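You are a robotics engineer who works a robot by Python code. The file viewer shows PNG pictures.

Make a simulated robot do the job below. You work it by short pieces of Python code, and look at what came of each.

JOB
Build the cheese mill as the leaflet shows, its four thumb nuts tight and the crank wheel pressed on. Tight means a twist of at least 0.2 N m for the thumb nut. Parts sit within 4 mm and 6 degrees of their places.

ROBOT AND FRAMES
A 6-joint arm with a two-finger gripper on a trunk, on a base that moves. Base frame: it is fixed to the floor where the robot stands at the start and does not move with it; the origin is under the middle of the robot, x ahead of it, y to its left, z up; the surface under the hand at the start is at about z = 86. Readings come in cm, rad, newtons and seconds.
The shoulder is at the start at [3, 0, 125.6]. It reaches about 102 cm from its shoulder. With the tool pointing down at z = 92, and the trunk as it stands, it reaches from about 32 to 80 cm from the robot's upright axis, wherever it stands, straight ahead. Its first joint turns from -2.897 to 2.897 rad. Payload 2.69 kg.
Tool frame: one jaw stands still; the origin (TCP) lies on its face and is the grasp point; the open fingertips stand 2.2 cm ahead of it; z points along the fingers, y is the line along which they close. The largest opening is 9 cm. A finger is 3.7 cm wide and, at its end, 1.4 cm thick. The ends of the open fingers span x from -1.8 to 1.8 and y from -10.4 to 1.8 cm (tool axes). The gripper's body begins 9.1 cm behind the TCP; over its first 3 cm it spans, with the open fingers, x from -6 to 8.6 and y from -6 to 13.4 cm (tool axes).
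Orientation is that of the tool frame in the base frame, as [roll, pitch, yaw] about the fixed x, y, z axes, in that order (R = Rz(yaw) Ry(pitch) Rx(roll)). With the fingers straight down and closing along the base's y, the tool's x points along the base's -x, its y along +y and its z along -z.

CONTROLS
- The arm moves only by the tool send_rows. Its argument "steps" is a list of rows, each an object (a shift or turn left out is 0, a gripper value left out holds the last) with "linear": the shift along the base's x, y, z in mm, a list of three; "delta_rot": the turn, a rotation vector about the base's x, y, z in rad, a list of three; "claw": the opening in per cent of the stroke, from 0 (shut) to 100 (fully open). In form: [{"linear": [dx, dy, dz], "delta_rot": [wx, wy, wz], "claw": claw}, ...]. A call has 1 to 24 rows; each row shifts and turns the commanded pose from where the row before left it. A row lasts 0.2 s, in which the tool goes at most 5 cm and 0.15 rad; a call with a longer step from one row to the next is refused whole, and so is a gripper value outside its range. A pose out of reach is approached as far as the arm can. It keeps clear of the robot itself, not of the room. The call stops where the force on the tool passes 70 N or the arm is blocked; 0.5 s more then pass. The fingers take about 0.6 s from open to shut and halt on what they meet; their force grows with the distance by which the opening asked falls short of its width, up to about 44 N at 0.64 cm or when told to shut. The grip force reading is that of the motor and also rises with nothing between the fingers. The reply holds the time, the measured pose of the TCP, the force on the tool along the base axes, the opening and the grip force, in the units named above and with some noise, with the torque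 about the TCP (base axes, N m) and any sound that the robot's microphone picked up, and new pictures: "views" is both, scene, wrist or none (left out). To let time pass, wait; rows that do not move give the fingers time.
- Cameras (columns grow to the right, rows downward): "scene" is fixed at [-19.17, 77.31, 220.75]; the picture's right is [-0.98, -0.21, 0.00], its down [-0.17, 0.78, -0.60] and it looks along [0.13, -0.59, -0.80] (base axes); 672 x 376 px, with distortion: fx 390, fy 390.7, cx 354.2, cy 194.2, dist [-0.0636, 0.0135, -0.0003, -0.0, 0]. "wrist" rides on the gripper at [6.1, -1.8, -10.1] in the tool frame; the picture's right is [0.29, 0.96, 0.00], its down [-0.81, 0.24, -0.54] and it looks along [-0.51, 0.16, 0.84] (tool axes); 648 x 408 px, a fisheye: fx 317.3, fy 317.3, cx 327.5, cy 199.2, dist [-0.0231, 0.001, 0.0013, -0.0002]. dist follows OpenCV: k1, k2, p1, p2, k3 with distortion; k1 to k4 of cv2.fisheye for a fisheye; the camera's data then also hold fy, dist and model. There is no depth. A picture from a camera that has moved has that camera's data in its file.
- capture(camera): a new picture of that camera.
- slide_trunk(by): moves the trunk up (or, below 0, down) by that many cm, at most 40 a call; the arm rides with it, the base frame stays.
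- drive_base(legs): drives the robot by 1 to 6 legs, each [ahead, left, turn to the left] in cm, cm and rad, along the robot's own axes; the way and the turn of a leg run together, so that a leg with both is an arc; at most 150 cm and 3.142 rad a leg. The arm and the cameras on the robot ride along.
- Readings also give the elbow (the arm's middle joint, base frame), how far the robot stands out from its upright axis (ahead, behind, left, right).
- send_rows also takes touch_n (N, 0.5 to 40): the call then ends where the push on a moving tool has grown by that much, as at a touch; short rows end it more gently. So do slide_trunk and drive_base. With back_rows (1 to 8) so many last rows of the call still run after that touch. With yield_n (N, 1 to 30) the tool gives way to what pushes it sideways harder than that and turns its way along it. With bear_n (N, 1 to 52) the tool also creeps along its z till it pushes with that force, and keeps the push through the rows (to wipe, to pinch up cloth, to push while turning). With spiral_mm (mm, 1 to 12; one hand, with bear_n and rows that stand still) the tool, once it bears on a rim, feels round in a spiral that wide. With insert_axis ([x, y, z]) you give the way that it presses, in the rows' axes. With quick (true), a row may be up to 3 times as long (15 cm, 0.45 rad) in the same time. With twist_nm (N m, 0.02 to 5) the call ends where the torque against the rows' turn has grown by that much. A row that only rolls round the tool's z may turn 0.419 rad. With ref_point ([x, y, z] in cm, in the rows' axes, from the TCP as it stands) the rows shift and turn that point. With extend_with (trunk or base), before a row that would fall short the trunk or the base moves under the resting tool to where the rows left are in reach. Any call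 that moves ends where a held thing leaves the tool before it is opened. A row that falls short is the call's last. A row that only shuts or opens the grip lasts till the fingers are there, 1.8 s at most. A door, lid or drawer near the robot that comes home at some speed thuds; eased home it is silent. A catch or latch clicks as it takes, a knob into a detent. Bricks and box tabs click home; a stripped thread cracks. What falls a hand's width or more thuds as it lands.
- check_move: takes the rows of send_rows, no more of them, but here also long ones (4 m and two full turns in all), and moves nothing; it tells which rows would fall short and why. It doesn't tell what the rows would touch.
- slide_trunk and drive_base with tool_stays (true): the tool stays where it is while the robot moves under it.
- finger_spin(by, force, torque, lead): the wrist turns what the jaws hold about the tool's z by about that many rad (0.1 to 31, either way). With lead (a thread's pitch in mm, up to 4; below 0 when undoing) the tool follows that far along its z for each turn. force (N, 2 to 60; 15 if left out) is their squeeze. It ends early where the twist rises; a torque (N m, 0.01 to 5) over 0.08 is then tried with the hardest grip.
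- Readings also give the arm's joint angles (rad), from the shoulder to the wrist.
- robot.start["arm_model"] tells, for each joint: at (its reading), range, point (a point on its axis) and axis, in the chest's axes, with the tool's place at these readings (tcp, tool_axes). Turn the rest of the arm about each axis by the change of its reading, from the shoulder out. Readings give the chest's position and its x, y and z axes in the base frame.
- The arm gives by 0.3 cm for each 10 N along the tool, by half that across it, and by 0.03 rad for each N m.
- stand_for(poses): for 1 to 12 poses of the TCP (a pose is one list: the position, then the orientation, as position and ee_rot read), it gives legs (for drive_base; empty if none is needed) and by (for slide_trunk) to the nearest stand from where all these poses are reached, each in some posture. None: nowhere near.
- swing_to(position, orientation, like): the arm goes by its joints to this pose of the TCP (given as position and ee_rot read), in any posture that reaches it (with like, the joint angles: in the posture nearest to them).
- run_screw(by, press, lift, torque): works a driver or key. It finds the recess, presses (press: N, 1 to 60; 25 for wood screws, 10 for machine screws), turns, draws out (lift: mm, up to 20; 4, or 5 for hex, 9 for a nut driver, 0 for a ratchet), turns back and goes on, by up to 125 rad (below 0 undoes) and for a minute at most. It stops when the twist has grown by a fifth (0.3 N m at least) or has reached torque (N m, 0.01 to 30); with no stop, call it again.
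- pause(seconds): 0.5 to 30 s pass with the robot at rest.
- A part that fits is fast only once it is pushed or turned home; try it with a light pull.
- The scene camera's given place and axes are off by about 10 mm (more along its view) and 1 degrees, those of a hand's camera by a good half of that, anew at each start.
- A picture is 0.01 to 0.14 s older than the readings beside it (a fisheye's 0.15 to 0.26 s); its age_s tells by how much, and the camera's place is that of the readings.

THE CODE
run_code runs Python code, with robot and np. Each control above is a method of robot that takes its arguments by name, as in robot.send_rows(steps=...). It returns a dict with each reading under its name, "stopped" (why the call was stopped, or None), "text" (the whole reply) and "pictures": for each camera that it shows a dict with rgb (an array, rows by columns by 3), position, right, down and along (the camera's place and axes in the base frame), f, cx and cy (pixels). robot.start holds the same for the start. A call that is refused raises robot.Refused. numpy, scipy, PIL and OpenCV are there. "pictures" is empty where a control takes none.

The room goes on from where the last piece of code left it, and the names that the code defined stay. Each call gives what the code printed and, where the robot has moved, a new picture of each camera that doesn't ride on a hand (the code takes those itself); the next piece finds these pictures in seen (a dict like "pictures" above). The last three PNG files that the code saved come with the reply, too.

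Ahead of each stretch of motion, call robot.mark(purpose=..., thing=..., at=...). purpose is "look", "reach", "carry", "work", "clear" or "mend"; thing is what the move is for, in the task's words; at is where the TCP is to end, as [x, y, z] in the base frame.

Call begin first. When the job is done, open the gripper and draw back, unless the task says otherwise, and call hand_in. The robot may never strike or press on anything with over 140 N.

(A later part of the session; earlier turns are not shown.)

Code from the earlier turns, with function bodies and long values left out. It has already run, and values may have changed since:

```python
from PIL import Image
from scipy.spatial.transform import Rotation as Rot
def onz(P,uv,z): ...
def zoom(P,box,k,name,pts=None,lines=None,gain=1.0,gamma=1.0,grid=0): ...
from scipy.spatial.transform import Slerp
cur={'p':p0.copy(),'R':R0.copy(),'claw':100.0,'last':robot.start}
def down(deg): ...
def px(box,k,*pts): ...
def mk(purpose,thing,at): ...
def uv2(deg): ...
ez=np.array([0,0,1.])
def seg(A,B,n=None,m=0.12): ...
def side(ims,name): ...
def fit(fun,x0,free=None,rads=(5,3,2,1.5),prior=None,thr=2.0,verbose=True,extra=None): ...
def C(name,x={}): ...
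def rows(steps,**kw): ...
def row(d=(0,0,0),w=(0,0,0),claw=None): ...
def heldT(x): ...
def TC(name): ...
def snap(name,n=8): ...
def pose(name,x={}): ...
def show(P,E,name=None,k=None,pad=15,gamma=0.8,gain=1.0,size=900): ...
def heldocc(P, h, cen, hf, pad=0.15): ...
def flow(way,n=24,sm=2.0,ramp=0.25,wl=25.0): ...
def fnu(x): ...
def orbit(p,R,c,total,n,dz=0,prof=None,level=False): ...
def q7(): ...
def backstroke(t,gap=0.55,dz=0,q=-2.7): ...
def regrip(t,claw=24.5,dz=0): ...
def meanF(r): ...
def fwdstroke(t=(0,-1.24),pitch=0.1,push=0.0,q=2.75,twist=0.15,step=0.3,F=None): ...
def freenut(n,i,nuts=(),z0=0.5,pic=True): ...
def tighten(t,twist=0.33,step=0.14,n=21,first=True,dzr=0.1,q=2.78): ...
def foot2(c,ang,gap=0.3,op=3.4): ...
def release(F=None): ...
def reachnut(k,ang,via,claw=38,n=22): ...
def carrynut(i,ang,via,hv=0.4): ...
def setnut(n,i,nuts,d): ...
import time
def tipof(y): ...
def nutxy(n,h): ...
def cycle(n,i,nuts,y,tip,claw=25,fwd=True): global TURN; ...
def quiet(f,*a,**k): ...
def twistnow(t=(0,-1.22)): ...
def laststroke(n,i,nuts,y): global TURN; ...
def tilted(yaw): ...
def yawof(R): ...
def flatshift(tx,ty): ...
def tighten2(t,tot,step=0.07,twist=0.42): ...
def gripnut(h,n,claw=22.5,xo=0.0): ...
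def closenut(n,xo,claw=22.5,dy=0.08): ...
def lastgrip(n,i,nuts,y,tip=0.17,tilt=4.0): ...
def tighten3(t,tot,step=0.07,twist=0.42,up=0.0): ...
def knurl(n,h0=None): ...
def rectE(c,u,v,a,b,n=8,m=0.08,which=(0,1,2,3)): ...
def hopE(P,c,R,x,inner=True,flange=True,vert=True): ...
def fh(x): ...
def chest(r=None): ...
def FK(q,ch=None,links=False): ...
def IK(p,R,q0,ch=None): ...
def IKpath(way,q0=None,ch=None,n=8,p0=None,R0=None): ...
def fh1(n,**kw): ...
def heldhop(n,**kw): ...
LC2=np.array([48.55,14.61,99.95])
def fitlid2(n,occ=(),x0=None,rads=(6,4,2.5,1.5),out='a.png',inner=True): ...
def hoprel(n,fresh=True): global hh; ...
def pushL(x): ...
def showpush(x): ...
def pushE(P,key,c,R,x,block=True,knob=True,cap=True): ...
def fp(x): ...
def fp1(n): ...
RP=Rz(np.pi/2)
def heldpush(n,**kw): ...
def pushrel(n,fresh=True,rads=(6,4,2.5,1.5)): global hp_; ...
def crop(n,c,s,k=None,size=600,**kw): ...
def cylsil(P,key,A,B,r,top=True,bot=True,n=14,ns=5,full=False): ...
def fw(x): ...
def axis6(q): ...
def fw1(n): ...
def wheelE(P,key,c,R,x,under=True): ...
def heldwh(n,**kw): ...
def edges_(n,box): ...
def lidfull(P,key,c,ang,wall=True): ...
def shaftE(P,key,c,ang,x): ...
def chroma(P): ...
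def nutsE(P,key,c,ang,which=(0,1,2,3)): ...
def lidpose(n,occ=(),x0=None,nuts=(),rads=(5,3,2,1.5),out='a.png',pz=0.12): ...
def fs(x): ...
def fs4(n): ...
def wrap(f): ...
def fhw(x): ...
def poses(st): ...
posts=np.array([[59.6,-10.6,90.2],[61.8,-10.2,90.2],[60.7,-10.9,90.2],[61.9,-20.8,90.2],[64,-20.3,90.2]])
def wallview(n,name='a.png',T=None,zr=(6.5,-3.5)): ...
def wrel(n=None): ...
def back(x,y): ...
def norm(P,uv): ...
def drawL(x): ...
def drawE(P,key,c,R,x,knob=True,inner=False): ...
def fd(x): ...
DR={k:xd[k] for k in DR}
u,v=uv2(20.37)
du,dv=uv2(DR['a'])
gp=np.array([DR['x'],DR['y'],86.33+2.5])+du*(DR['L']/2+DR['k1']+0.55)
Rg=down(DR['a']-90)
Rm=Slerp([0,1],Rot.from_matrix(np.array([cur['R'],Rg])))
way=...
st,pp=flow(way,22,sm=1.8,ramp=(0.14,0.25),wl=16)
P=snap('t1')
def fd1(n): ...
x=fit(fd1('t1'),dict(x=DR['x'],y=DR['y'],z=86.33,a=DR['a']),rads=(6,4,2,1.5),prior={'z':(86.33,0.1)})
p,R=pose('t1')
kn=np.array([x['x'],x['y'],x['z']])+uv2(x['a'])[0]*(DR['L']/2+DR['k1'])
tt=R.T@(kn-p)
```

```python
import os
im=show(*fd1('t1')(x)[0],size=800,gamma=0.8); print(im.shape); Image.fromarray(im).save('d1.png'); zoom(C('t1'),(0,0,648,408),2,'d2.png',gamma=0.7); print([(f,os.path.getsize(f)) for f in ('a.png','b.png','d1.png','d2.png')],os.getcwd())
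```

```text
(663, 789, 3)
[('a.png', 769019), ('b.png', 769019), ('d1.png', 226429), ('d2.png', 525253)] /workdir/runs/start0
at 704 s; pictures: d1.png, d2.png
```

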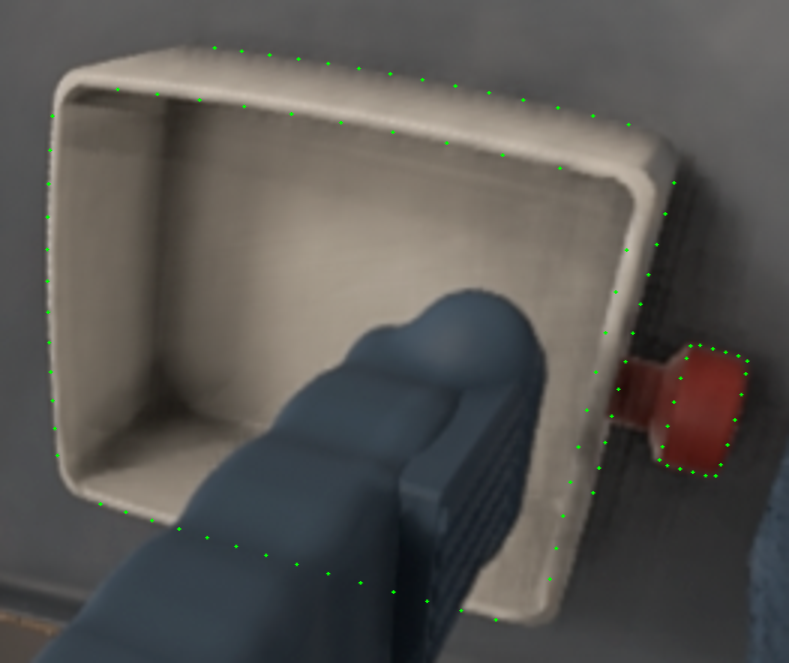

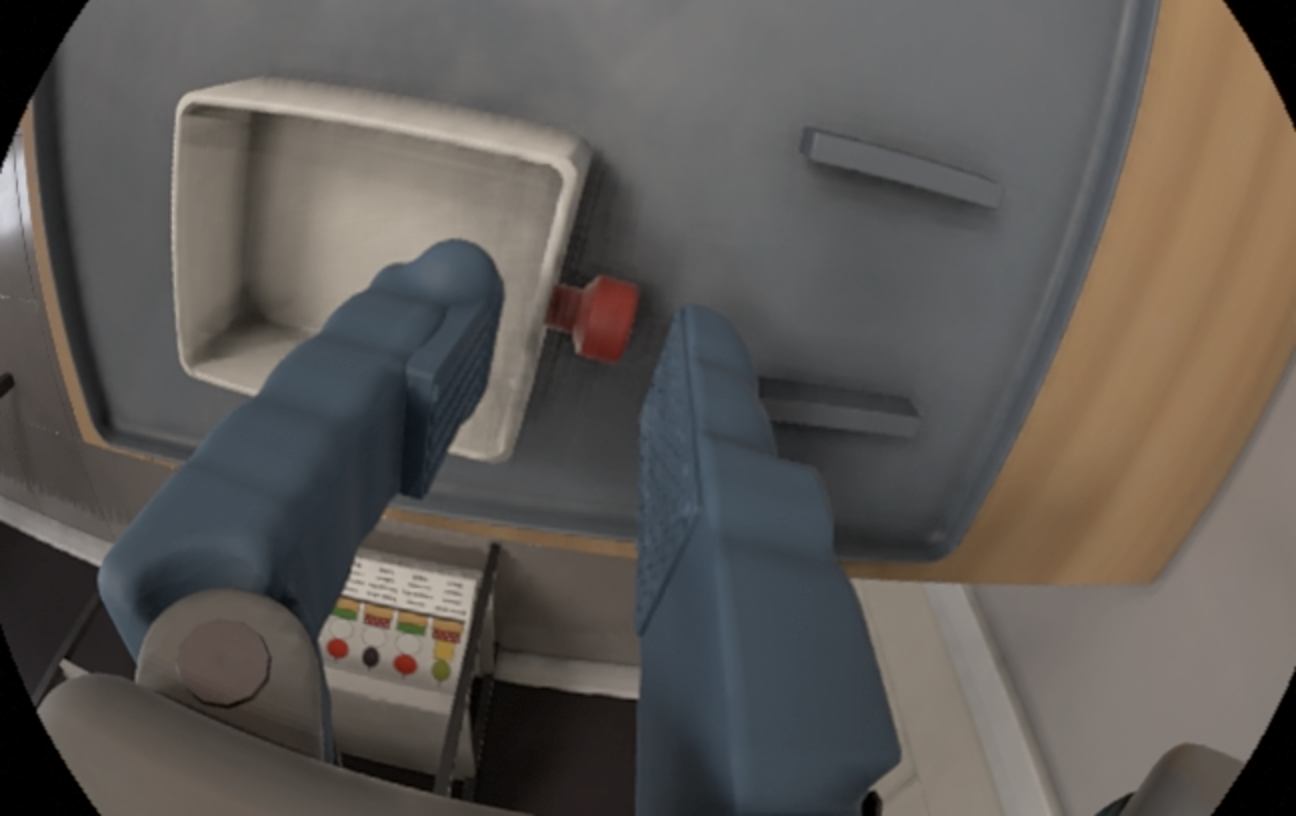

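```python
P=C('t1'); a=onz(P,px((0,0),2,(805,130),(998,185),(915,400)),86.33); print(a, 'near rail starts about',a[2]-(a[1]-a[0]))
R=cur['R']; d=R@[tt[0],tt[1]+0.4,0]; D=6.58-2.5
start=a[2]-(a[1]-a[0]); print('finger back x',cur['p'][0]+d[0]+1.5)
assert start[0]>cur['p'][0]+d[0]+1.5+0.3
r=rows([row(d*0.4-ez*D*0.11),row(d*0.4-ez*D*0.12),row(d*0.2-ez*D*0.12)]+[row(-ez*D*0.12)]*5+[row(-ez*D*0.05),row(),row()],touch_n=3)
snap('t2'); x=fit(fd1('t2'),x,rads=(4,3,2,1.5),prior={'z':(86.3,0.1)}); p,R=pose('t2')
kn=np.array([x['x'],x['y'],x['z']])+uv2(x['a'])[0]*(DR['L']/2+DR['k1']); tt=R.T@(kn-p); print(tt,yawof(R)); show(*fd1('t2')(x)[0],name='a.png',size=900,gamma=0.8,pad=50);
```

```text
[[ 76.415 -38.64   86.33 ]
 [ 82.696 -37.307  86.33 ]
 [ 84.047 -45.037  86.33 ]] near rail starts about [ 77.765 -46.371  86.33 ]
finger back x 75.56359772491562
t 706.2 p [74.07, -45.25, 88.89] rot [3.139, -0.005, 1.646] F [0.0, 0.1, -1.3] T [0.01, -0.02, -0.04] w 3.59 ff 0.3 stop None
    mean force: [-0.42, 0.36, -0.02] | joints allow a turn about the tool's z of: [1.745, -4.189]
    tool [ 74.01  -45.19   88.926]
x=66.064(0.00) y=-45.739(0.01) z=86.422(0.01) a=3.896(0.07) | n [71] med 0.27
[-0.019 -0.332  2.503] -85.71864863848823
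at 706 s; pictures: scene, a.png
```

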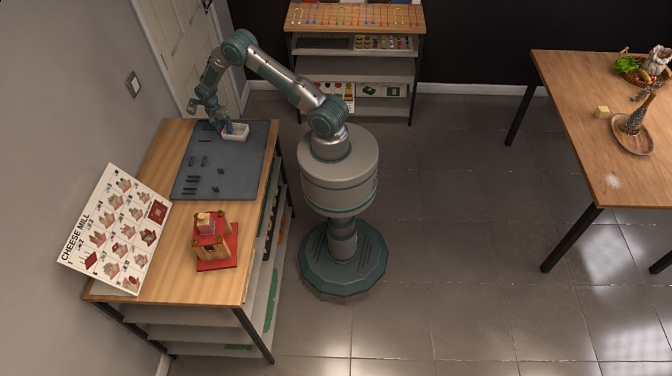

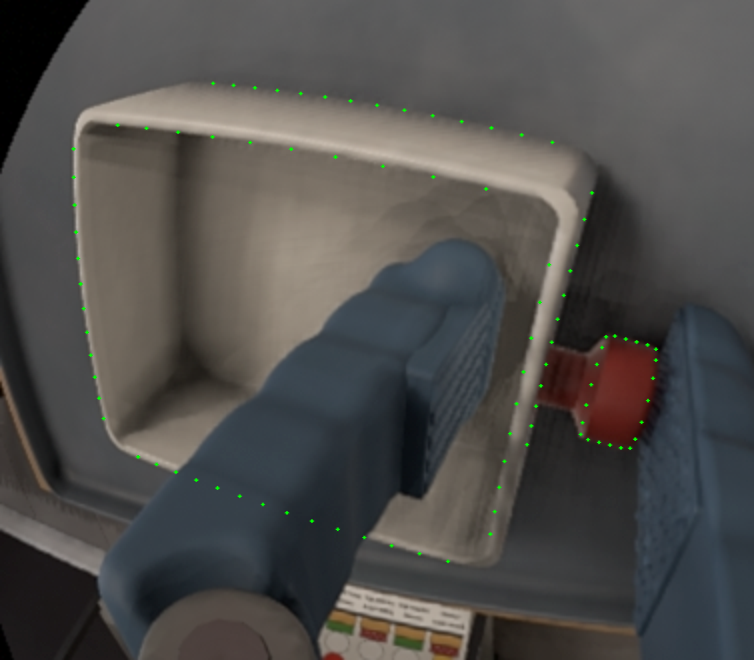

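```python
R=cur['R']
r=rows([row(R@[0,-0.27,0],claw=33),row(claw=20),row(),row(ez*0.4),row(ez*0.8),row(),row()])
P=snap('t3')
def helddr(n,**kw):
    def f(x):
        T=TC(n); T['occ']=None; t,Rh=heldT(x); return [(T,drawE(T,('hd',),t,Rh@RP,DR,**kw))]
    return f
hd=fit(helddr('t3'),dict(hx=0,hy=-7.62,hz=2.5,ha=0,hb=0,hc=0),rads=(6,4,2,1.5))
show(*helddr('t3')(hd)[0],name='a.png',size=900,gamma=0.8,pad=50);
```

```text
t 708.0 p [73.83, -45.2, 90.12] rot [3.138, -0.006, 1.643] F [-0.5, 0.4, -1.7] T [-0.03, -0.07, 0.06] w 2.37 ff 42.5 stop None
    mean force: [-0.16, -0.28, -0.8] | joints allow a turn about the tool's z of: [1.745, -4.189]
    tool [ 73.83  -45.154  90.14 ]
hx=0.032(0.01) hy=-7.666(0.01) hz=2.487(0.01) ha=-0.100(0.09) hb=-0.538(0.11) hc=0.176(0.07) | n [75] med 0.14
at 708 s; pictures: scene, a.png
```

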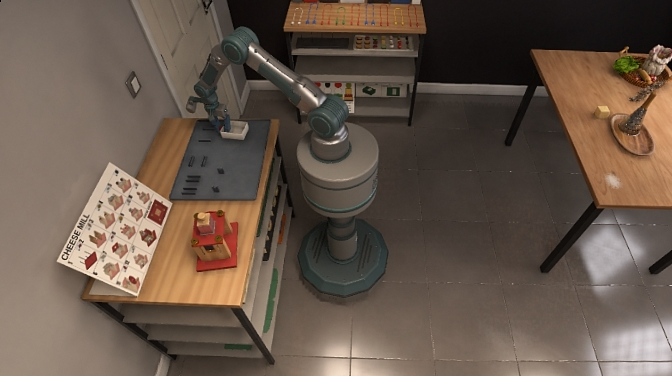

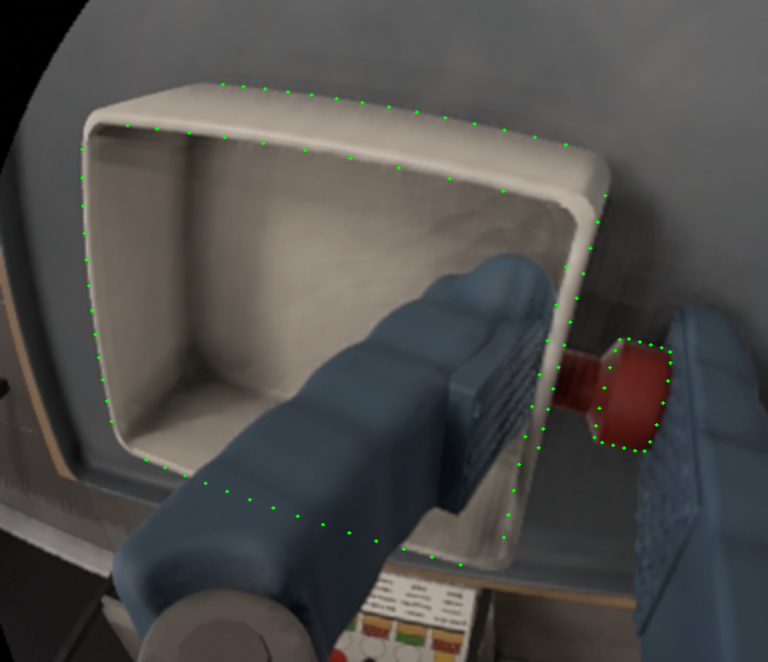

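```python
u,v=uv2(20.37); MB=np.array([48.57,14.66,87.55]); Rf=down(110.37); td=np.array([hd['hx'],hd['hy'],hd['hz']])
pf=MB+u*(-6.4-5.5)+ez*0.55-Rf@td; p=cur['p'].copy(); print(pf)
way=[(p+[-1,1.5,5.5],down(-80)),([52,-24,97.5],down(-10)),([35,-4,97],down(62)),(pf-u*1.6+ez*3.2,down(106)),(pf-u*0.8+ez*0.5,Rf),(pf,Rf)]
IKpath([w[:2] for w in way],n=12)
st,pp=flow(way,24,sm=2.0,ramp=(0.12,0.2),wl=20)
def boxpts(c,h,n=5):
    g=np.linspace(-1,1,n); return np.array([[a,b,cc] for a in g for b in g for cc in g])*h+c
DRp=boxpts([0,-7.66,2.49-1.92],[4.3,5.5,1.93],7); HBp=np.r_[boxpts([1.3,3.7,-13],[7.3,9.7,4]),boxpts([0,-2,-3.5],[2.3,4.3,5.7])]
millboxes=[((0,0,-0.8),(7.5,10,0.8)),((0,0,6.8),(5.5,6.8,6.8)),((0,-9.7,8.3),(4.2,2.7,4.2)),((0,0,17),(2.5,2.9,4))]
def clear(p_,R_,pts):
    X=p_+pts@R_.T; m=np.c_[(X-MB)@u,(X-MB)@v,X[:,2]-MB[2]]
    return [np.linalg.norm(np.maximum(np.abs(m-c)-h,0),axis=1).min().round(1) for c,h in millboxes],np.hypot(X[:,0]-10.76,X[:,1]+31.14).min().round(1),X[:,2].min().round(1)
for p_,R_ in poses(st): print(np.round(p_,1),round(yawof(R_)),'drawer',*clear(p_,R_,DRp),'hand',*clear(p_,R_,HBp))
print(robot.check_move(steps=st)['text'])
```

```text
[30.216  7.879 90.587]
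[ 72.8 -43.7  95.6] [0.21 0.83 0.   1.58 0.   0.73 1.18] err 0.0 min|q6| 0.67 
[ 52.  -24.   97.5] [-0.18  0.47  0.    2.31  0.    0.37  0.35] err 0.0 min|q6| 0.37 
[35 -4 97] [-0.9   0.43  0.    2.44 -0.    0.28 -0.18] err 0.0 min|q6| 0.27 
[28.7  7.3 93.8] [-1.19  0.59  0.    2.24 -0.    0.31 -0.65] err 0.0 min|q6| 0.28 
[29.5  7.6 91.1] [-1.18  0.66  0.    2.21 -0.    0.26 -0.74] err 0.0 min|q6| 0.26 
[30.2  7.9 90.6] [-1.17  0.68  0.    2.19 -0.    0.27 -0.75] err 0.0 min|q6| 0.26 
flow max step 3.83 max turn 0.191
[ 73.6 -44.9  91.1] -85 drawer [np.float64(47.0), np.float64(50.3), np.float64(44.8), np.float64(55.0)] 50.5 88.5 hand [np.float64(46.4), np.float64(47.9), np.float64(42.3), np.float64(51.8)] 56.4 88.9
[ 73.1 -44.1  93.6] -82 drawer [np.float64(46.8), np.float64(49.9), np.float64(44.5), np.float64(54.4)] 49.8 91.1 hand [np.float64(46.4), np.float64(47.2), np.float64(41.6), np.float64(51.0)] 55.4 91.4
[ 71.4 -42.3  95.6] -76 drawer [np.float64(46.2), np.float64(49.3), np.float64(43.8), np.float64(53.6)] 48.0 93.1 hand [np.float64(45.5), np.float64(45.5), np.float64(40.1), np.float64(49.3)] 52.9 93.4
[ 68.8 -39.8  96. ] -66 drawer [np.float64(44.3), np.float64(47.1), np.float64(41.5), np.float64(51.1)] 45.3 93.5 hand [np.float64(42.7), np.float64(42.5), np.float64(37.1), np.float64(46.4)] 49.1 93.8
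[ 66.  -37.2  96.3] -57 drawer [np.float64(41.4), np.float64(44.1), np.float64(38.5), np.float64(48.2)] 42.9 93.8 hand [np.float64(37.8), np.float64(37.0), np.float64(31.8), np.float64(41.0)] 45.5 94.1
[ 63.2 -34.6  96.5] -48 drawer [np.float64(38.6), np.float64(41.3), np.float64(35.8), np.float64(45.5)] 40.8 94.0 hand [np.float64(33.5), np.float64(31.7), np.float64(26.5), np.float64(35.5)] 42.2 94.3
[ 60.4 -31.9  96.7] -38 drawer [np.float64(35.9), np.float64(38.6), np.float64(33.2), np.float64(43.0)] 39.1 94.2 hand [np.float64(29.7), np.float64(27.1), np.float64(21.8), np.float64(30.6)] 39.2 94.5
[ 57.6 -29.3  97. ] -29 drawer [np.float64(33.5), np.float64(36.2), np.float64(30.9), np.float64(40.6)] 37.5 94.5 hand [np.float64(26.6), np.float64(22.8), np.float64(17.8), np.float64(26.2)] 36.5 94.8
[ 54.9 -26.7  97.2] -20 drawer [np.float64(31.2), np.float64(33.9), np.float64(28.9), np.float64(38.5)] 36.2 94.7 hand [np.float64(24.1), np.float64(19.1), np.float64(14.4), np.float64(22.6)] 34.0 95.0
[ 52.1 -24.   97.4] -10 drawer [np.float64(29.1), np.float64(31.8), np.float64(27.0), np.float64(36.5)] 35.2 94.9 hand [np.float64(22.4), np.float64(16.5), np.float64(12.9), np.float64(20.4)] 32.0 95.2
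[ 49.6 -21.2  97.4] 0 drawer [np.float64(27.0), np.float64(29.7), np.float64(24.9), np.float64(34.5)] 34.6 94.9 hand [np.float64(21.6), np.float64(15.1), np.float64(11.3), np.float64(18.9)] 30.5 95.2
[ 47.1 -18.2  97.4] 11 drawer [np.float64(24.2), np.float64(26.6), np.float64(21.3), np.float64(31.0)] 33.8 94.9 hand [np.float64(20.1), np.float64(12.2), np.float64(8.5), np.float64(15.4)] 29.5 95.2
[ 44.6 -15.3  97.3] 21 drawer [np.float64(20.3), np.float64(22.5), np.float64(17.4), np.float64(27.0)] 33.0 94.8 hand [np.float64(16.8), np.float64(8.7), np.float64(7.5), np.float64(11.9)] 28.7 95.1
[ 42.1 -12.4  97.2] 32 drawer [np.float64(16.4), np.float64(18.4), np.float64(13.7), np.float64(23.1)] 32.4 94.7 hand [np.float64(14.2), np.float64(8.6), np.float64(9.4), np.float64(11.4)] 28.0 95.0
[39.7 -9.5 97.1] 42 drawer [np.float64(13.0), np.float64(14.6), np.float64(10.8), np.float64(19.6)] 32.1 94.6 hand [np.float64(12.7), np.float64(10.5), np.float64(10.4), np.float64(13.5)] 27.4 94.9
[37.2 -6.6 97.1] 53 drawer [np.float64(10.6), np.float64(11.6), np.float64(9.3), np.float64(16.7)] 32.3 94.6 hand [np.float64(12.2), np.float64(10.9), np.float64(9.8), np.float64(14.2)] 27.1 94.9
[35.  -3.7 96.8] 63 drawer [np.float64(9.0), np.float64(9.6), np.float64(6.7), np.float64(14.6)] 33.1 94.3 hand [np.float64(10.6), np.float64(9.2), np.float64(8.7), np.float64(12.8)] 26.8 94.6
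[33.3 -0.8 96.1] 74 drawer [np.float64(6.5), np.float64(6.1), np.float64(2.6), np.float64(11.4)] 34.7 93.6 hand [np.float64(8.7), np.float64(7.2), np.float64(8.8), np.float64(10.2)] 26.7 93.9
[31.7  2.  95.3] 85 drawer [np.float64(5.3), np.float64(1.4), np.float64(2.3), np.float64(7.4)] 36.6 92.8 hand [np.float64(8.2), np.float64(7.5), np.float64(9.4), np.float64(9.8)] 26.6 93.1
[30.2  4.8 94.5] 96 drawer [np.float64(4.4), np.float64(1.4), np.float64(3.9), np.float64(6.4)] 38.7 92.0 hand [np.float64(8.1), np.float64(8.3), np.float64(10.7), np.float64(10.9)] 26.8 92.3
[29.3  6.8 93.3] 106 drawer [np.float64(3.2), np.float64(1.8), np.float64(4.0), np.float64(7.6)] 40.7 90.8 hand [np.float64(7.7), np.float64(8.8), np.float64(11.1), np.float64(11.8)] 27.2 91.1
[29.6  7.6 91.7] 110 drawer [np.float64(1.7), np.float64(1.5), np.float64(3.8), np.float64(8.7)] 41.8 89.2 hand [np.float64(6.7), np.float64(8.4), np.float64(10.2), np.float64(11.4)] 27.7 89.5
[30.1  7.8 90.8] 110 drawer [np.float64(0.7), np.float64(1.0), np.float64(3.6), np.float64(9.3)] 42.4 88.3 hand [np.float64(6.0), np.float64(7.9), np.float64(9.5), np.float64(10.9)] 28.0 88.6
[30.2  7.9 90.6] 110 drawer [np.float64(0.5), np.float64(0.9), np.float64(3.5), np.float64(9.4)] 42.5 88.1 hand [np.float64(5.8), np.float64(7.8), np.float64(9.4), np.float64(10.8)] 28.1 88.4
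every row is in reach
at 708 s; pictures: scene
```

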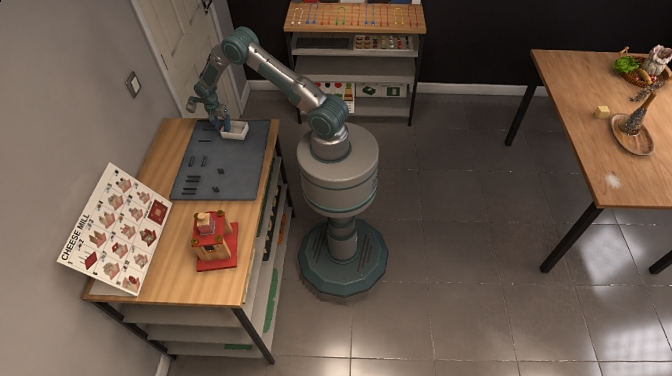

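```python
way=[(p+[-1,1.5,5.5],down(-80)),([51,-24.5,97.5],down(-10)),([32.5,-5.5,97],down(62)),(pf-u*4.3-v*1.0+ez*4.0,down(104)),(pf-u*2.3+ez*0.9,Rf),(pf-u*0.5+ez*0.2,Rf)]
IKpath([w[:2] for w in way],n=12)
st,pp=flow(way,24,sm=1.8,ramp=(0.12,0.22),wl=20)
for p_,R_ in poses(st)[15:]: c1=clear(p_,R_,DRp); c2=clear(p_,R_,HBp); print(np.round(p_,1),round(yawof(R_)),'drawer',np.array(c1[0]),c1[1],'hand',min(c2[0]),c2[1])
print(robot.check_move(steps=st)['text'])
```

```text
[ 72.8 -43.7  95.6] [0.21 0.83 0.   1.58 0.   0.73 1.18] err 0.0 min|q6| 0.67 
[ 51.  -24.5  97.5] [-0.17  0.45  0.    2.34  0.    0.35  0.35] err 0.0 min|q6| 0.35 
[32.5 -5.5 97. ] [-0.93  0.4   0.    2.51 -0.    0.23 -0.14] err 0.0 min|q6| 0.23 
[26.5  5.4 94.6] [-1.23  0.54  0.    2.31 -0.    0.29 -0.58] err 0.0 min|q6| 0.23 
[28.1  7.1 91.5] [-1.21  0.64  0.    2.24 -0.    0.25 -0.71] err 0.0 min|q6| 0.25 
[29.7  7.7 90.8] [-1.17  0.67  0.    2.21 -0.    0.26 -0.75] err 0.0 min|q6| 0.25 
flow max step 3.96 max turn 0.198
[33.9 -6.9 97. ] 57 drawer [12.1 13.3 11.1 18.2] 29.8 hand 11.3 24.5
[31.7 -4.  96.7] 68 drawer [ 9.6 10.7  7.5 15.8] 30.9 hand 10.5 24.5
[30.1 -1.1 96. ] 79 drawer [ 6.4  6.1  5.1 11.5] 32.7 hand 9.8 24.6
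[28.5  1.9 95.4] 90 drawer [5.7 3.9 5.5 8.3] 34.9 hand 10.6 24.7
[27.2  4.6 94.5] 101 drawer [5.1 4.4 6.7 8.7] 37.4 hand 10.6 25.2
[27.6  6.3 92.8] 108 drawer [3.3 3.7 5.7 9.3] 39.6 hand 9.2 26.1
[28.8  7.2 91.5] 110 drawer [1.5 2.5 4.6 9.5] 41.2 hand 7.5 27.0
[29.6  7.6 90.9] 110 drawer [0.8 1.6 4.  9.5] 41.9 hand 6.6 27.6
[29.7  7.7 90.8] 110 drawer [0.7 1.4 3.8 9.5] 42.1 hand 6.4 27.8
every row is in reach
at 708 s; pictures: scene
```

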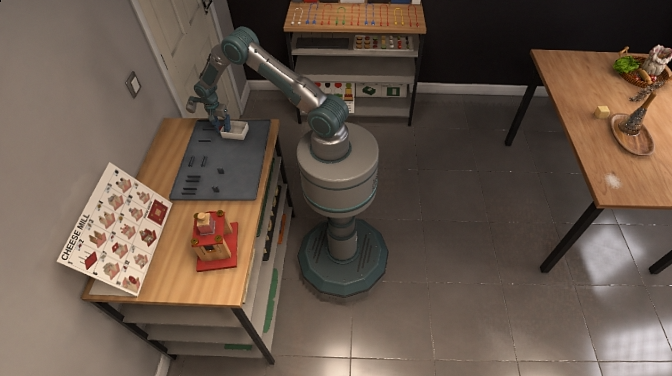

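```python
mk('carry','drawer',pf+u*6.8-ez*0.55); r=rows(st,quick=True); assert not r['stopped']
d=pf-cur['p']; r=rows([row(d*0.4),row(d*0.35),row(d*0.25),row(),row()]); print(cur['p']-pf,r['joint angles'],yawof(cur['R']))
P=snap('t4'); hd=fit(helddr('t4'),hd,rads=(4,2,1.5))
zoom(P,(0,0,400,330),3,'a.png',gamma=0.7); show(*helddr('t4')(hd)[0],name='b.png',size=700,gamma=0.8,pad=20);
```

```text
t 713.9 p [29.8, 7.62, 90.83] rot [3.141, 0.003, -1.217] F [-0.1, 0.1, -0.9] T [0.0, 0.07, 0.01] w 2.37 ff 43.0 stop None
    joints allow a turn about the tool's z of: [3.665, -2.269]
    tool [29.788  7.651 90.832]
t 714.9 p [30.27, 7.91, 90.66] rot [3.141, 0.003, -1.217] F [-0.1, 0.2, -0.6] T [0.0, 0.05, 0.0] w 2.37 ff 43.1 stop None
    mean force: [0.3, -0.14, -1.04] | joints allow a turn about the tool's z of: [3.665, -2.269]
    tool [30.301  7.99  90.581]
[ 0.085  0.111 -0.006] [-1.161, 0.675, 0.0, 2.204, 0.009, 0.257, -0.77] 110.31405071153767
hx=0.038(0.01) hy=-7.649(0.01) hz=2.493(0.01) ha=-0.184(0.10) hb=-0.385(0.09) hc=0.134(0.07) | n [77] med 0.13
at 715 s; pictures: scene, a.png, b.png
```

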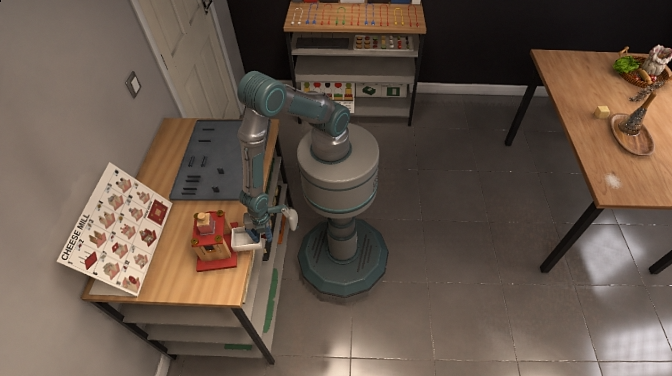

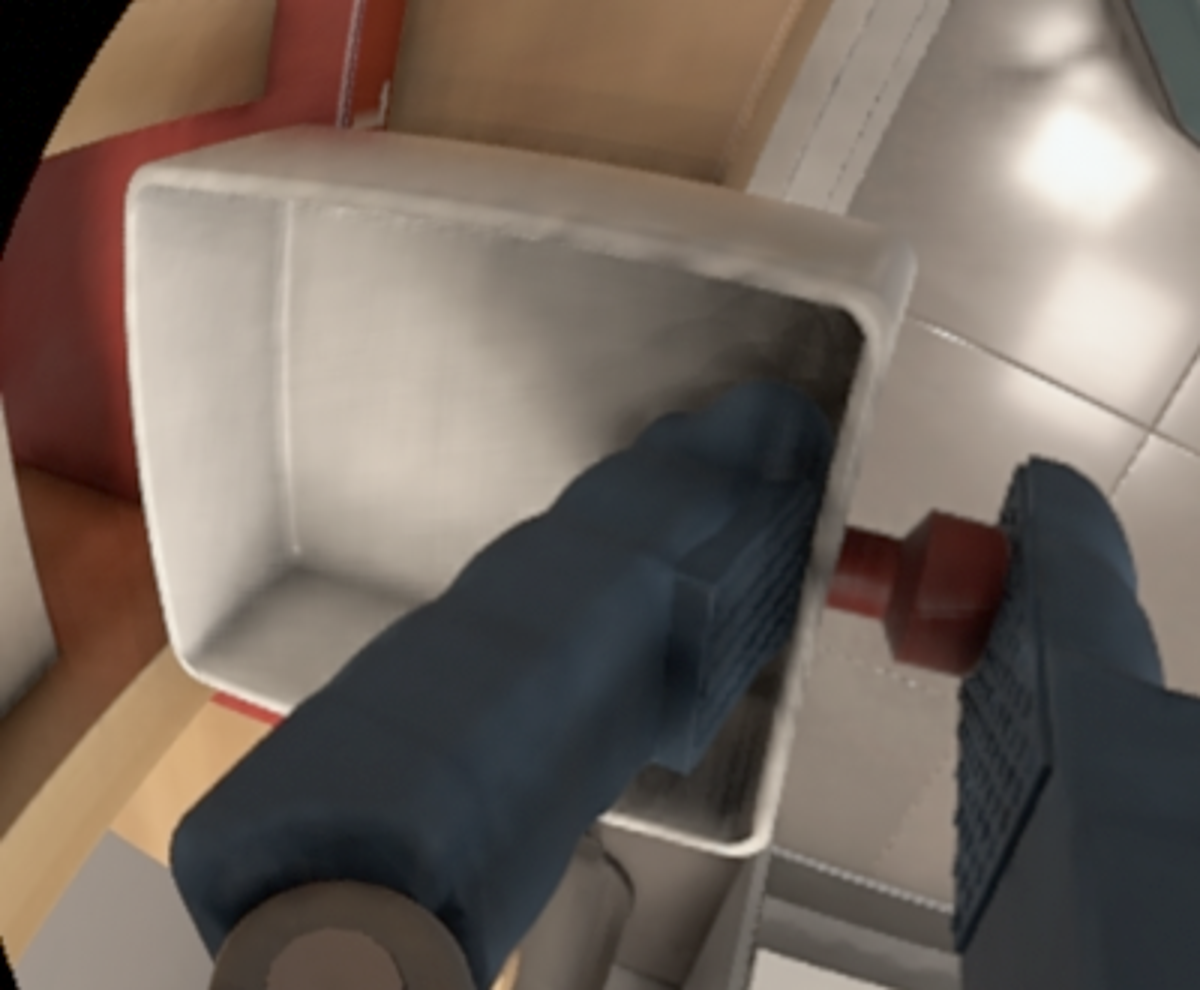

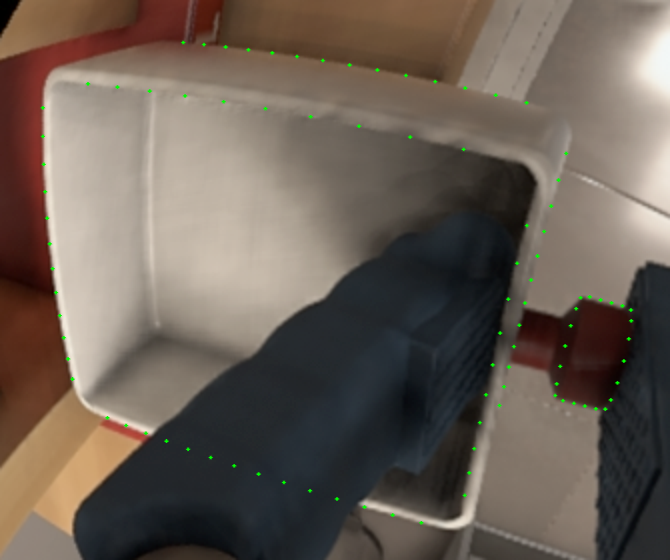

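```python
def openE(x):
    u,v=uv2(x['a']); c=MB+u*x['du']+v*x['dv']+ez*x['dz']; f=lambda a,b,z:c+u*a+v*b+ez*z; g=x['g']/2
    return [seg(f(-5.45,-g,0.3),f(-5.45,-g,6),12,0.0),seg(f(-5.45,-g-0.2,0),f(-5.45,-6.3,0),6,0.0),seg(f(-5.45,g,3.2),f(-5.45,g,9),12,0.0),seg(f(-5.45,6.45,4),f(-5.45,6.45,9),8,0.0),seg(f(-2.5,g,0),f(1.5,g,0),8,0.0),seg(f(-7.5,-4.6,0),f(-7.5,-7,0),6,0.0)]
def fo(n):
    def f(x):
        P=C(n); P['occ']=[heldocc(P,hd,(0,0,1.92),(4.3,5.5,1.93),0.12)]; return [(P,openE(x))]
    return f
xo=fit(fo('t4'),dict(du=0,dv=0,dz=0,a=20.37,g=9.0),['du','dv','dz','g'],rads=(5,3,2,1.5),prior={'dz':(0,0.06),'g':(9.0,0.08)})
show(*fo('t4')(xo)[0],name='a.png',size=900,gamma=0.6,pad=20)
def drel(n,xo):
    p,R=pose(n); t,Rh=heldT(hd); c=p+R@t-(MB+u*xo['du']+v*xo['dv']+ez*xo['dz']); Rw=R@Rh@RP; b=c-Rw[:,0]*5.5; k=c+Rw[:,0]*5.5
    print('centre',np.round([c@u,c@v,c[2]],2),'back',np.round([b@u,b@v,b[2]],2),'front',np.round([k@u,k@v,k[2]],2)); return c,b
c,b=drel('t4',xo)
```

```text
du=0.106(0.03) dv=-0.018(0.02) dz=0.159(0.04) g=9.068(0.03) | n [36] med 0.16
centre [-11.9    0.09   0.38] back [-6.4   0.07  0.37] front [-17.4    0.11   0.4 ]
at 715 s; pictures: a.png
```

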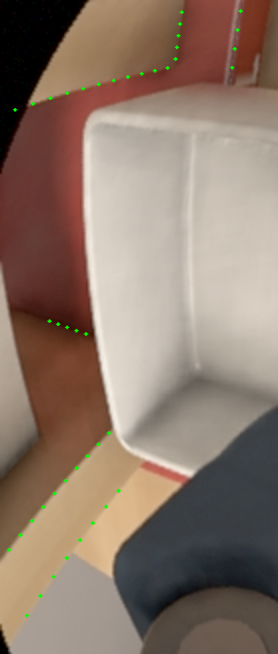

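```python
r=rows([row(u*0.25-v*0.07),row(u*0.4)]+[row(u*0.48)]*12+[row(u*0.28),row(u*0.1)]+[row(-ez*0.15)]*6,touch_n=3.0)
time.sleep(0.3); P=snap('t5'); hd=fit(helddr('t5'),hd,rads=(3,2,1.5)); c,b=drel('t5',xo); zoom(P,(0,0,400,330),3,'a.png',gamma=0.7);
```

```text
t 719.6 p [36.58, 9.93, 90.26] rot [3.141, 0.003, -1.217] F [0.0, 0.3, -0.4] T [0.01, 0.01, -0.03] w 2.37 ff 42.7 stop stopped in row 21: the force on the tool changed by as much as was asked; the commanded pose now lies on the row's line, as far along as the tool got
    joints allow a turn about the tool's z of: [3.84, -2.094] | stopped in row 21: the force on the tool changed by as much as was asked; the commanded pose now lies on the row's line, as far along as the tool got
    tool [36.613 10.026 90.271]
hx=0.062(0.01) hy=-7.649(0.01) hz=2.459(0.02) ha=0.252(0.14) hb=-0.280(0.14) hc=0.399(0.12) | n [51] med 0.21
centre [-5.28 -0.23  0.1 ] back [ 0.22 -0.27  0.12] front [-10.78  -0.18   0.08]
at 720 s; pictures: scene, a.png
```

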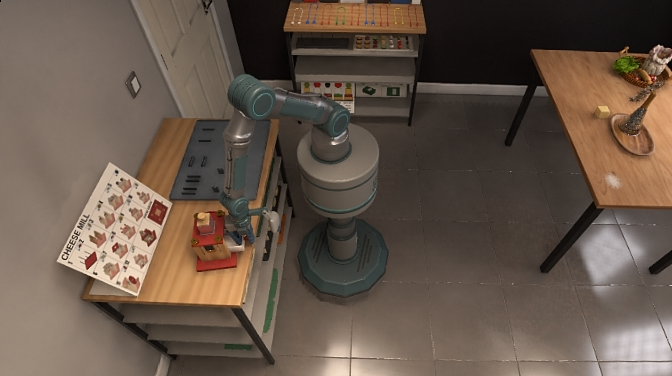

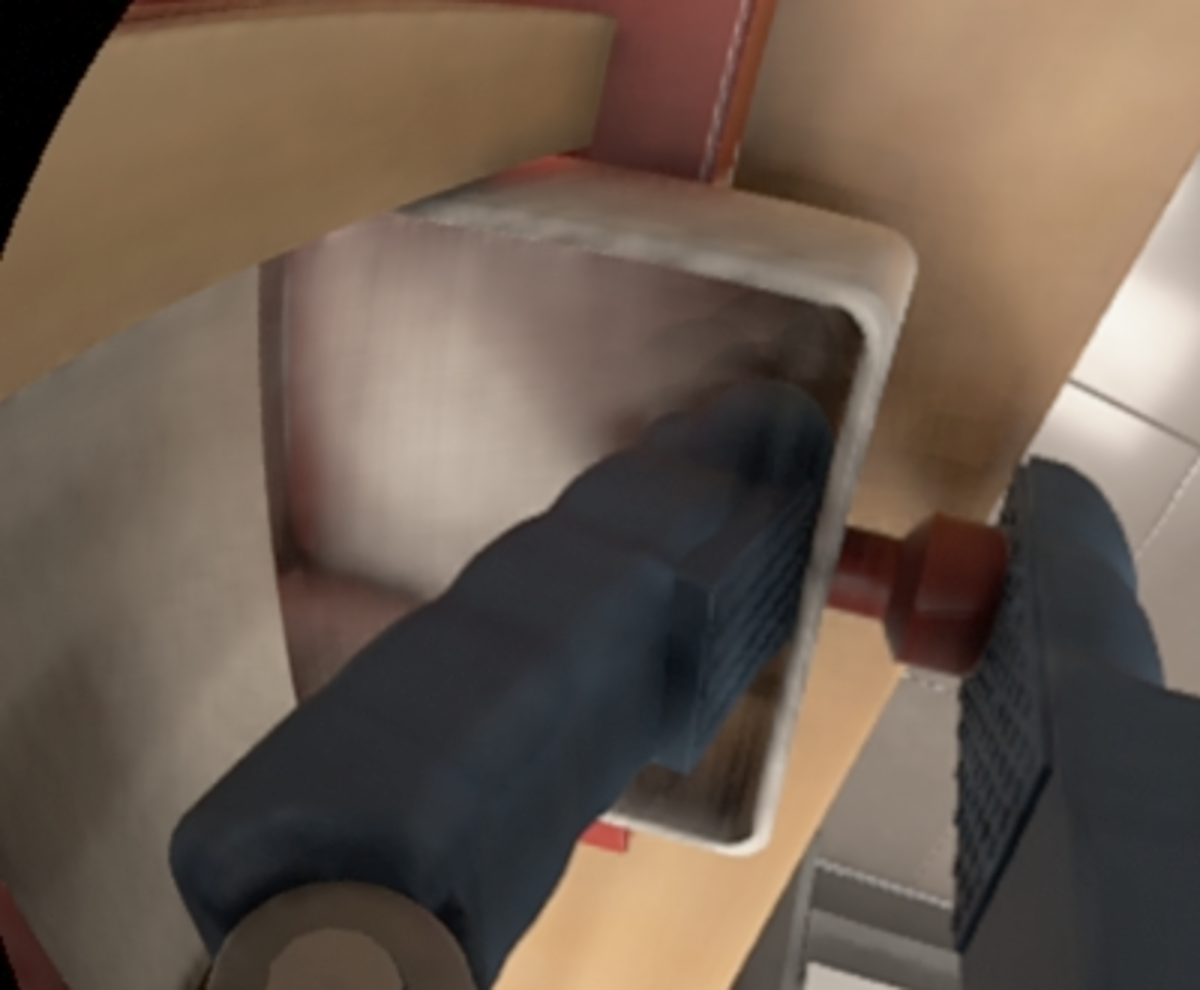

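```python
p=cur['p'].copy(); mk('clear','drawer',p+ez*4-u*1)
r=rows([row(-u*0.05,claw=40),row(-u*0.3+ez*0.1,claw=48),row(ez*0.5)])
snap('t6'); p1=cur['p'].copy(); pk=p-u*7.4+v*0.15; pk[2]=p[2]+0.05
st,pp=flow([(p-u*0.7+ez*4.5,Rf),(p-u*5.6+ez*4.5+v*0.1,Rf),(pk+ez*2.4,Rf),(pk,Rf)],12,sm=0.8,ramp=(0.15,0.3))
for q_ in pp:
    c_=np.array([(q_-p)@u+5.4,q_[2]-0.7-(p[2]-2.47)])  # roll centre: from the knob's face, over the drawer's bottom
    dist=lambda a0,a1,z0,z1: np.hypot(max(a0-c_[0],c_[0]-a1,0),max(z0-c_[1],c_[1]-z1,0))-1.15
    print(np.round(c_,1),'wall',round(dist(2.15,2.45,0,3.85),1),'knob',round(dist(0,2.15,0.9,3.1),1))
print(robot.check_move(steps=st)['text']); zoom(C('t6'),(0,0,400,330),3,'a.png',gamma=0.7);
```

```text
t 720.8 p [36.17, 10.17, 90.97] rot [3.141, 0.002, -1.217] F [0.8, -0.4, 0.2] T [-0.02, 0.02, -0.01] w 4.28 ff 0.3 stop None
    joints allow a turn about the tool's z of: [3.84, -2.094]
    tool [36.246 10.142 90.937]
flow max step 1.41 max turn 0.0
[5.1 2.4] wall 1.5 knob 1.8
[5. 3.] wall 1.4 knob 1.7
[4.9 4.4] wall 1.4 knob 1.9
[4.6 5.7] wall 1.7 knob 2.4
[3.7 6.2] wall 1.5 knob 2.3
[2.3 6.3] wall 1.3 knob 2.0
[0.9 6.2] wall 1.5 knob 2.0
[-0.3  5.9] wall 2.1 knob 1.7
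[-1.3  5. ] wall 2.5 knob 1.1
[-1.9  3.8] wall 2.9 knob 0.9
[-2.   2.6] wall 3.0 knob 0.8
[-2.  2.] wall 3.0 knob 0.8
[-2.   1.8] wall 3.0 knob 0.9
every row is in reach
at 721 s; pictures: scene, a.png
```

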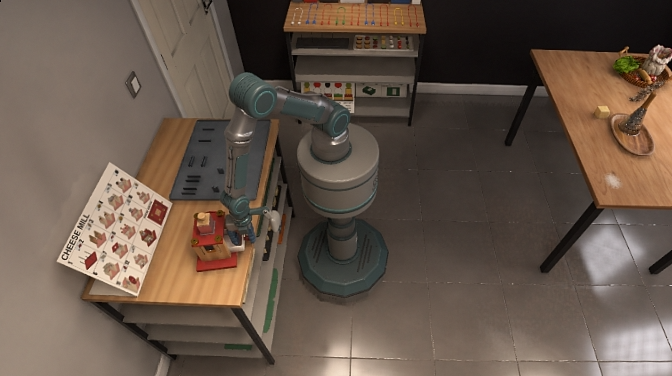

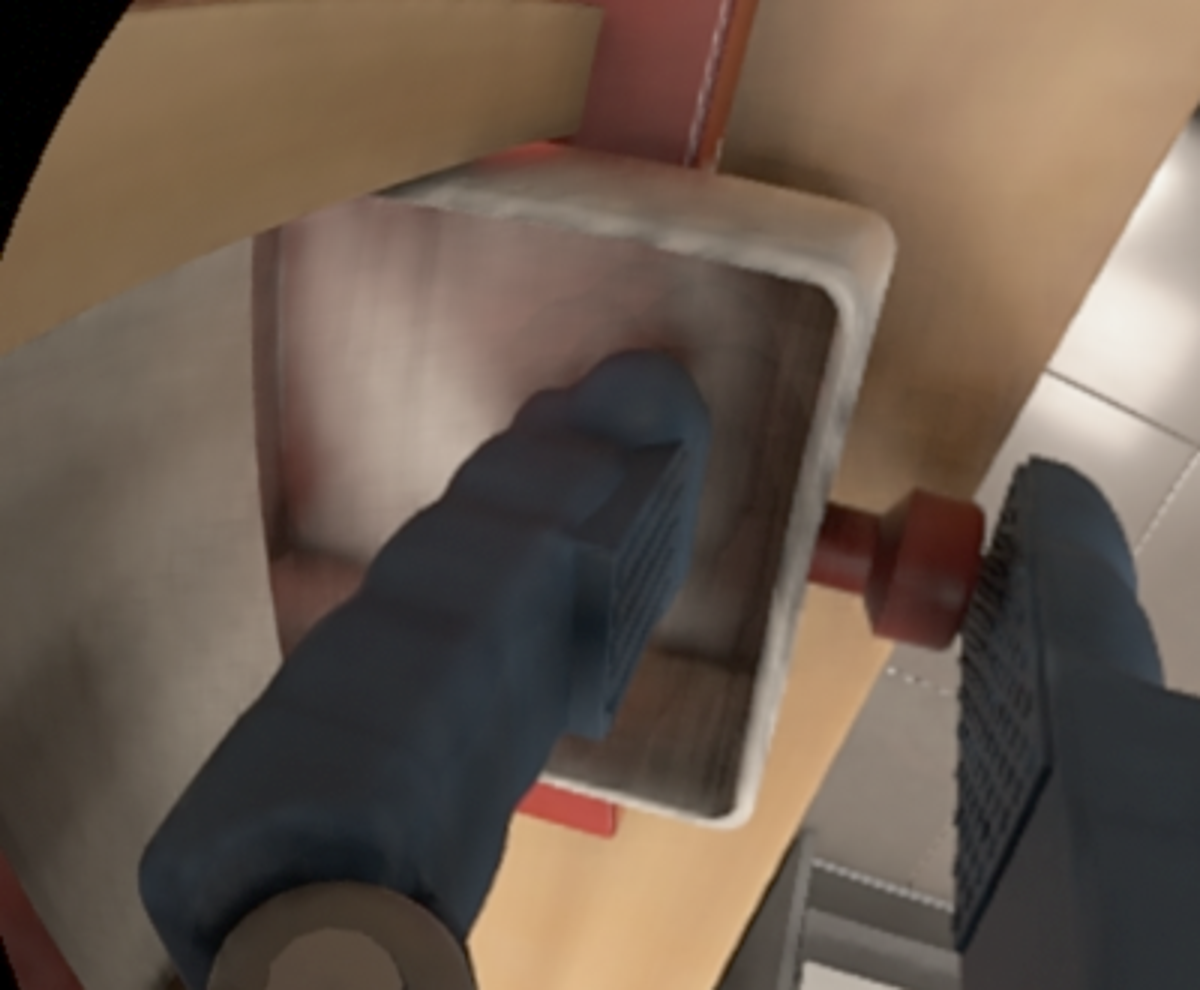

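```python
mk('reach','drawer',pk); r=rows(st); assert not r['stopped']
p2=cur['p'].copy(); dz=pk[2]+0.15-p2[2]; mk('work','drawer',pk+u*6.2)
r=rows([row(u*0.3+ez*dz)]+[row(u*0.46)]*11+[row(u*0.25)]+[row(u*0.15)]*9,touch_n=4.0); print('TCP u',(cur['p']-MB)@u,'went',(cur['p']-p2)@u,[l for l in r['text'].split('\n') if 'heard' in l])
time.sleep(0.3); P=snap('t7'); zoom(P,(0,0,400,330),3,'a.png',gamma=0.7);
```

```text
t 723.4 p [29.52, 7.46, 90.23] rot [3.141, 0.002, -1.217] F [0.4, -0.6, 0.5] T [0.01, -0.02, 0.01] w 4.28 ff 0.1 stop None
    joints allow a turn about the tool's z of: [3.665, -2.269]
    tool [29.503  7.482 90.205]
t 728.6 p [35.73, 9.68, 90.49] rot [3.141, 0.001, -1.214] F [-2.4, -0.4, 0.3] T [-0.03, 0.02, 0.07] w 4.25 ff 0.1 stop stopped in row 22: the force on the tool changed by as much as was asked; the commanded pose now lies on the row's line, as far along as the tool got
    joints allow a turn about the tool's z of: [3.84, -2.094] | stopped in row 22: the force on the tool changed by as much as was asked; the commanded pose now lies on the row's line, as far along as the tool got
    tool [35.763  9.725 90.488]
TCP u -13.724103428737248 went 6.649546181984766 []
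at 729 s; pictures: scene, a.png
```

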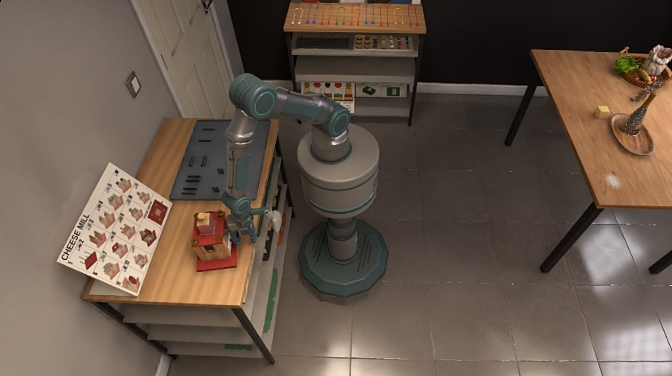

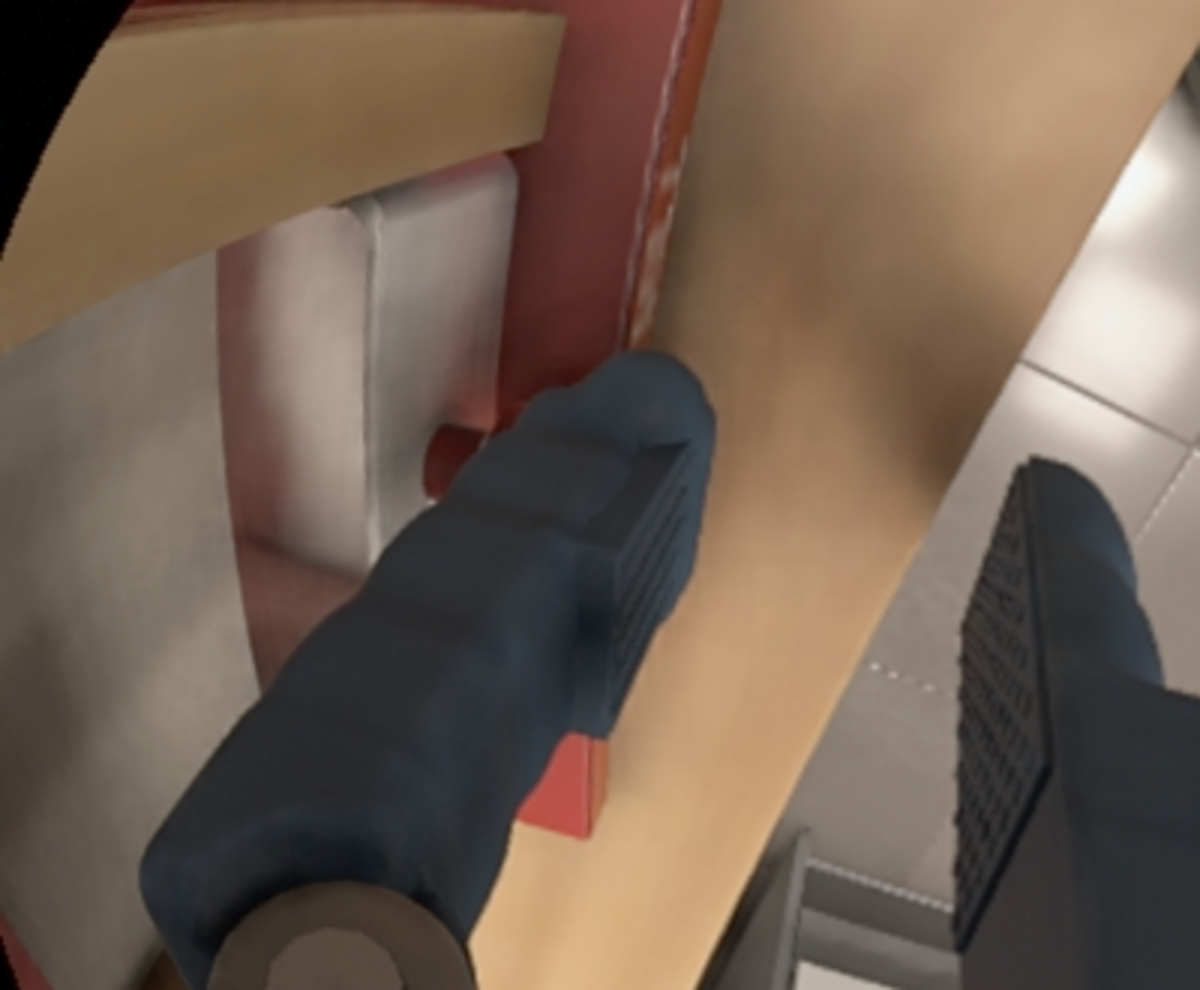

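```python
def fz(n):
    def f(x):
        P=C(n); P['occ']=None; uu,vv=uv2(20.37); c=MB+uu*x['du']+vv*x['dv']+ez*x['dz']; g=lambda a,b,z:c+uu*a+vv*b+ez*z
        E=[seg(g(-5.45,-4.52,0.2),g(-5.45,-4.52,7),12,0.0),seg(g(-5.45,-4.7,0),g(-5.45,-6.3,0),6,0.0),seg(g(-5.45,-6.45,0.3),g(-5.45,-6.45,6),10,0.0),seg(g(-7.5,-1.8,0),g(-7.5,-6.5,0),10,0.0),
           seg(g(x['f'],-3.6,0.03),g(x['f'],-0.3,0.03),10,0.0),seg(g(x['f']+0.27,-3.6,3.85),g(x['f']+0.27,0.8,3.85),10,0.0)]
        return [(P,E)]
    return f
xz=fit(fz('t7'),dict(du=0.1,dv=0,dz=0.1,f=-5.4),rads=(4,3,2,1.5),prior={'dz':(0.1,0.08)}); show(*fz('t7')(xz)[0],name='a.png',size=900,gamma=0.6,pad=20);
```

```text
du=-0.055(0.02) dv=-0.107(0.01) dz=0.031(0.04) f=-5.212(0.01) | n [55] med 0.26
at 729 s; pictures: a.png
```

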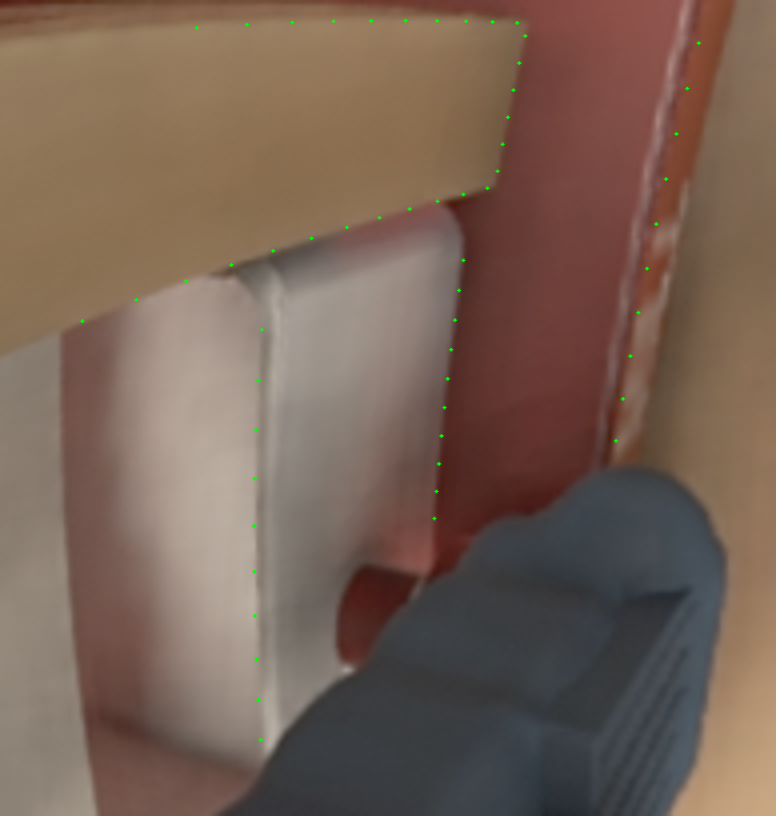

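```python
p=cur['p'].copy(); mk('clear','drawer',p-u*4+ez*2)
r=rows([row(-u*0.6),row(-u*1.3+ez*0.4),row(-u*1.3+ez*0.8),row(-u*0.6+ez*0.6),row(),row()]); P=snap('t8'); zoom(P,(0,0,330,330),3,'a.png',gamma=0.6);
```

```text
t 729.8 p [32.32, 8.45, 92.38] rot [-3.141, 0.001, -1.216] F [0.9, -0.7, 0.4] T [-0.01, 0.01, 0.02] w 4.31 ff 0.1 stop None
    mean force: [-0.28, 0.0, 0.01] | joints allow a turn about the tool's z of: [3.84, -2.094]
    tool [32.388  8.522 92.362]
at 730 s; pictures: scene, a.png
```

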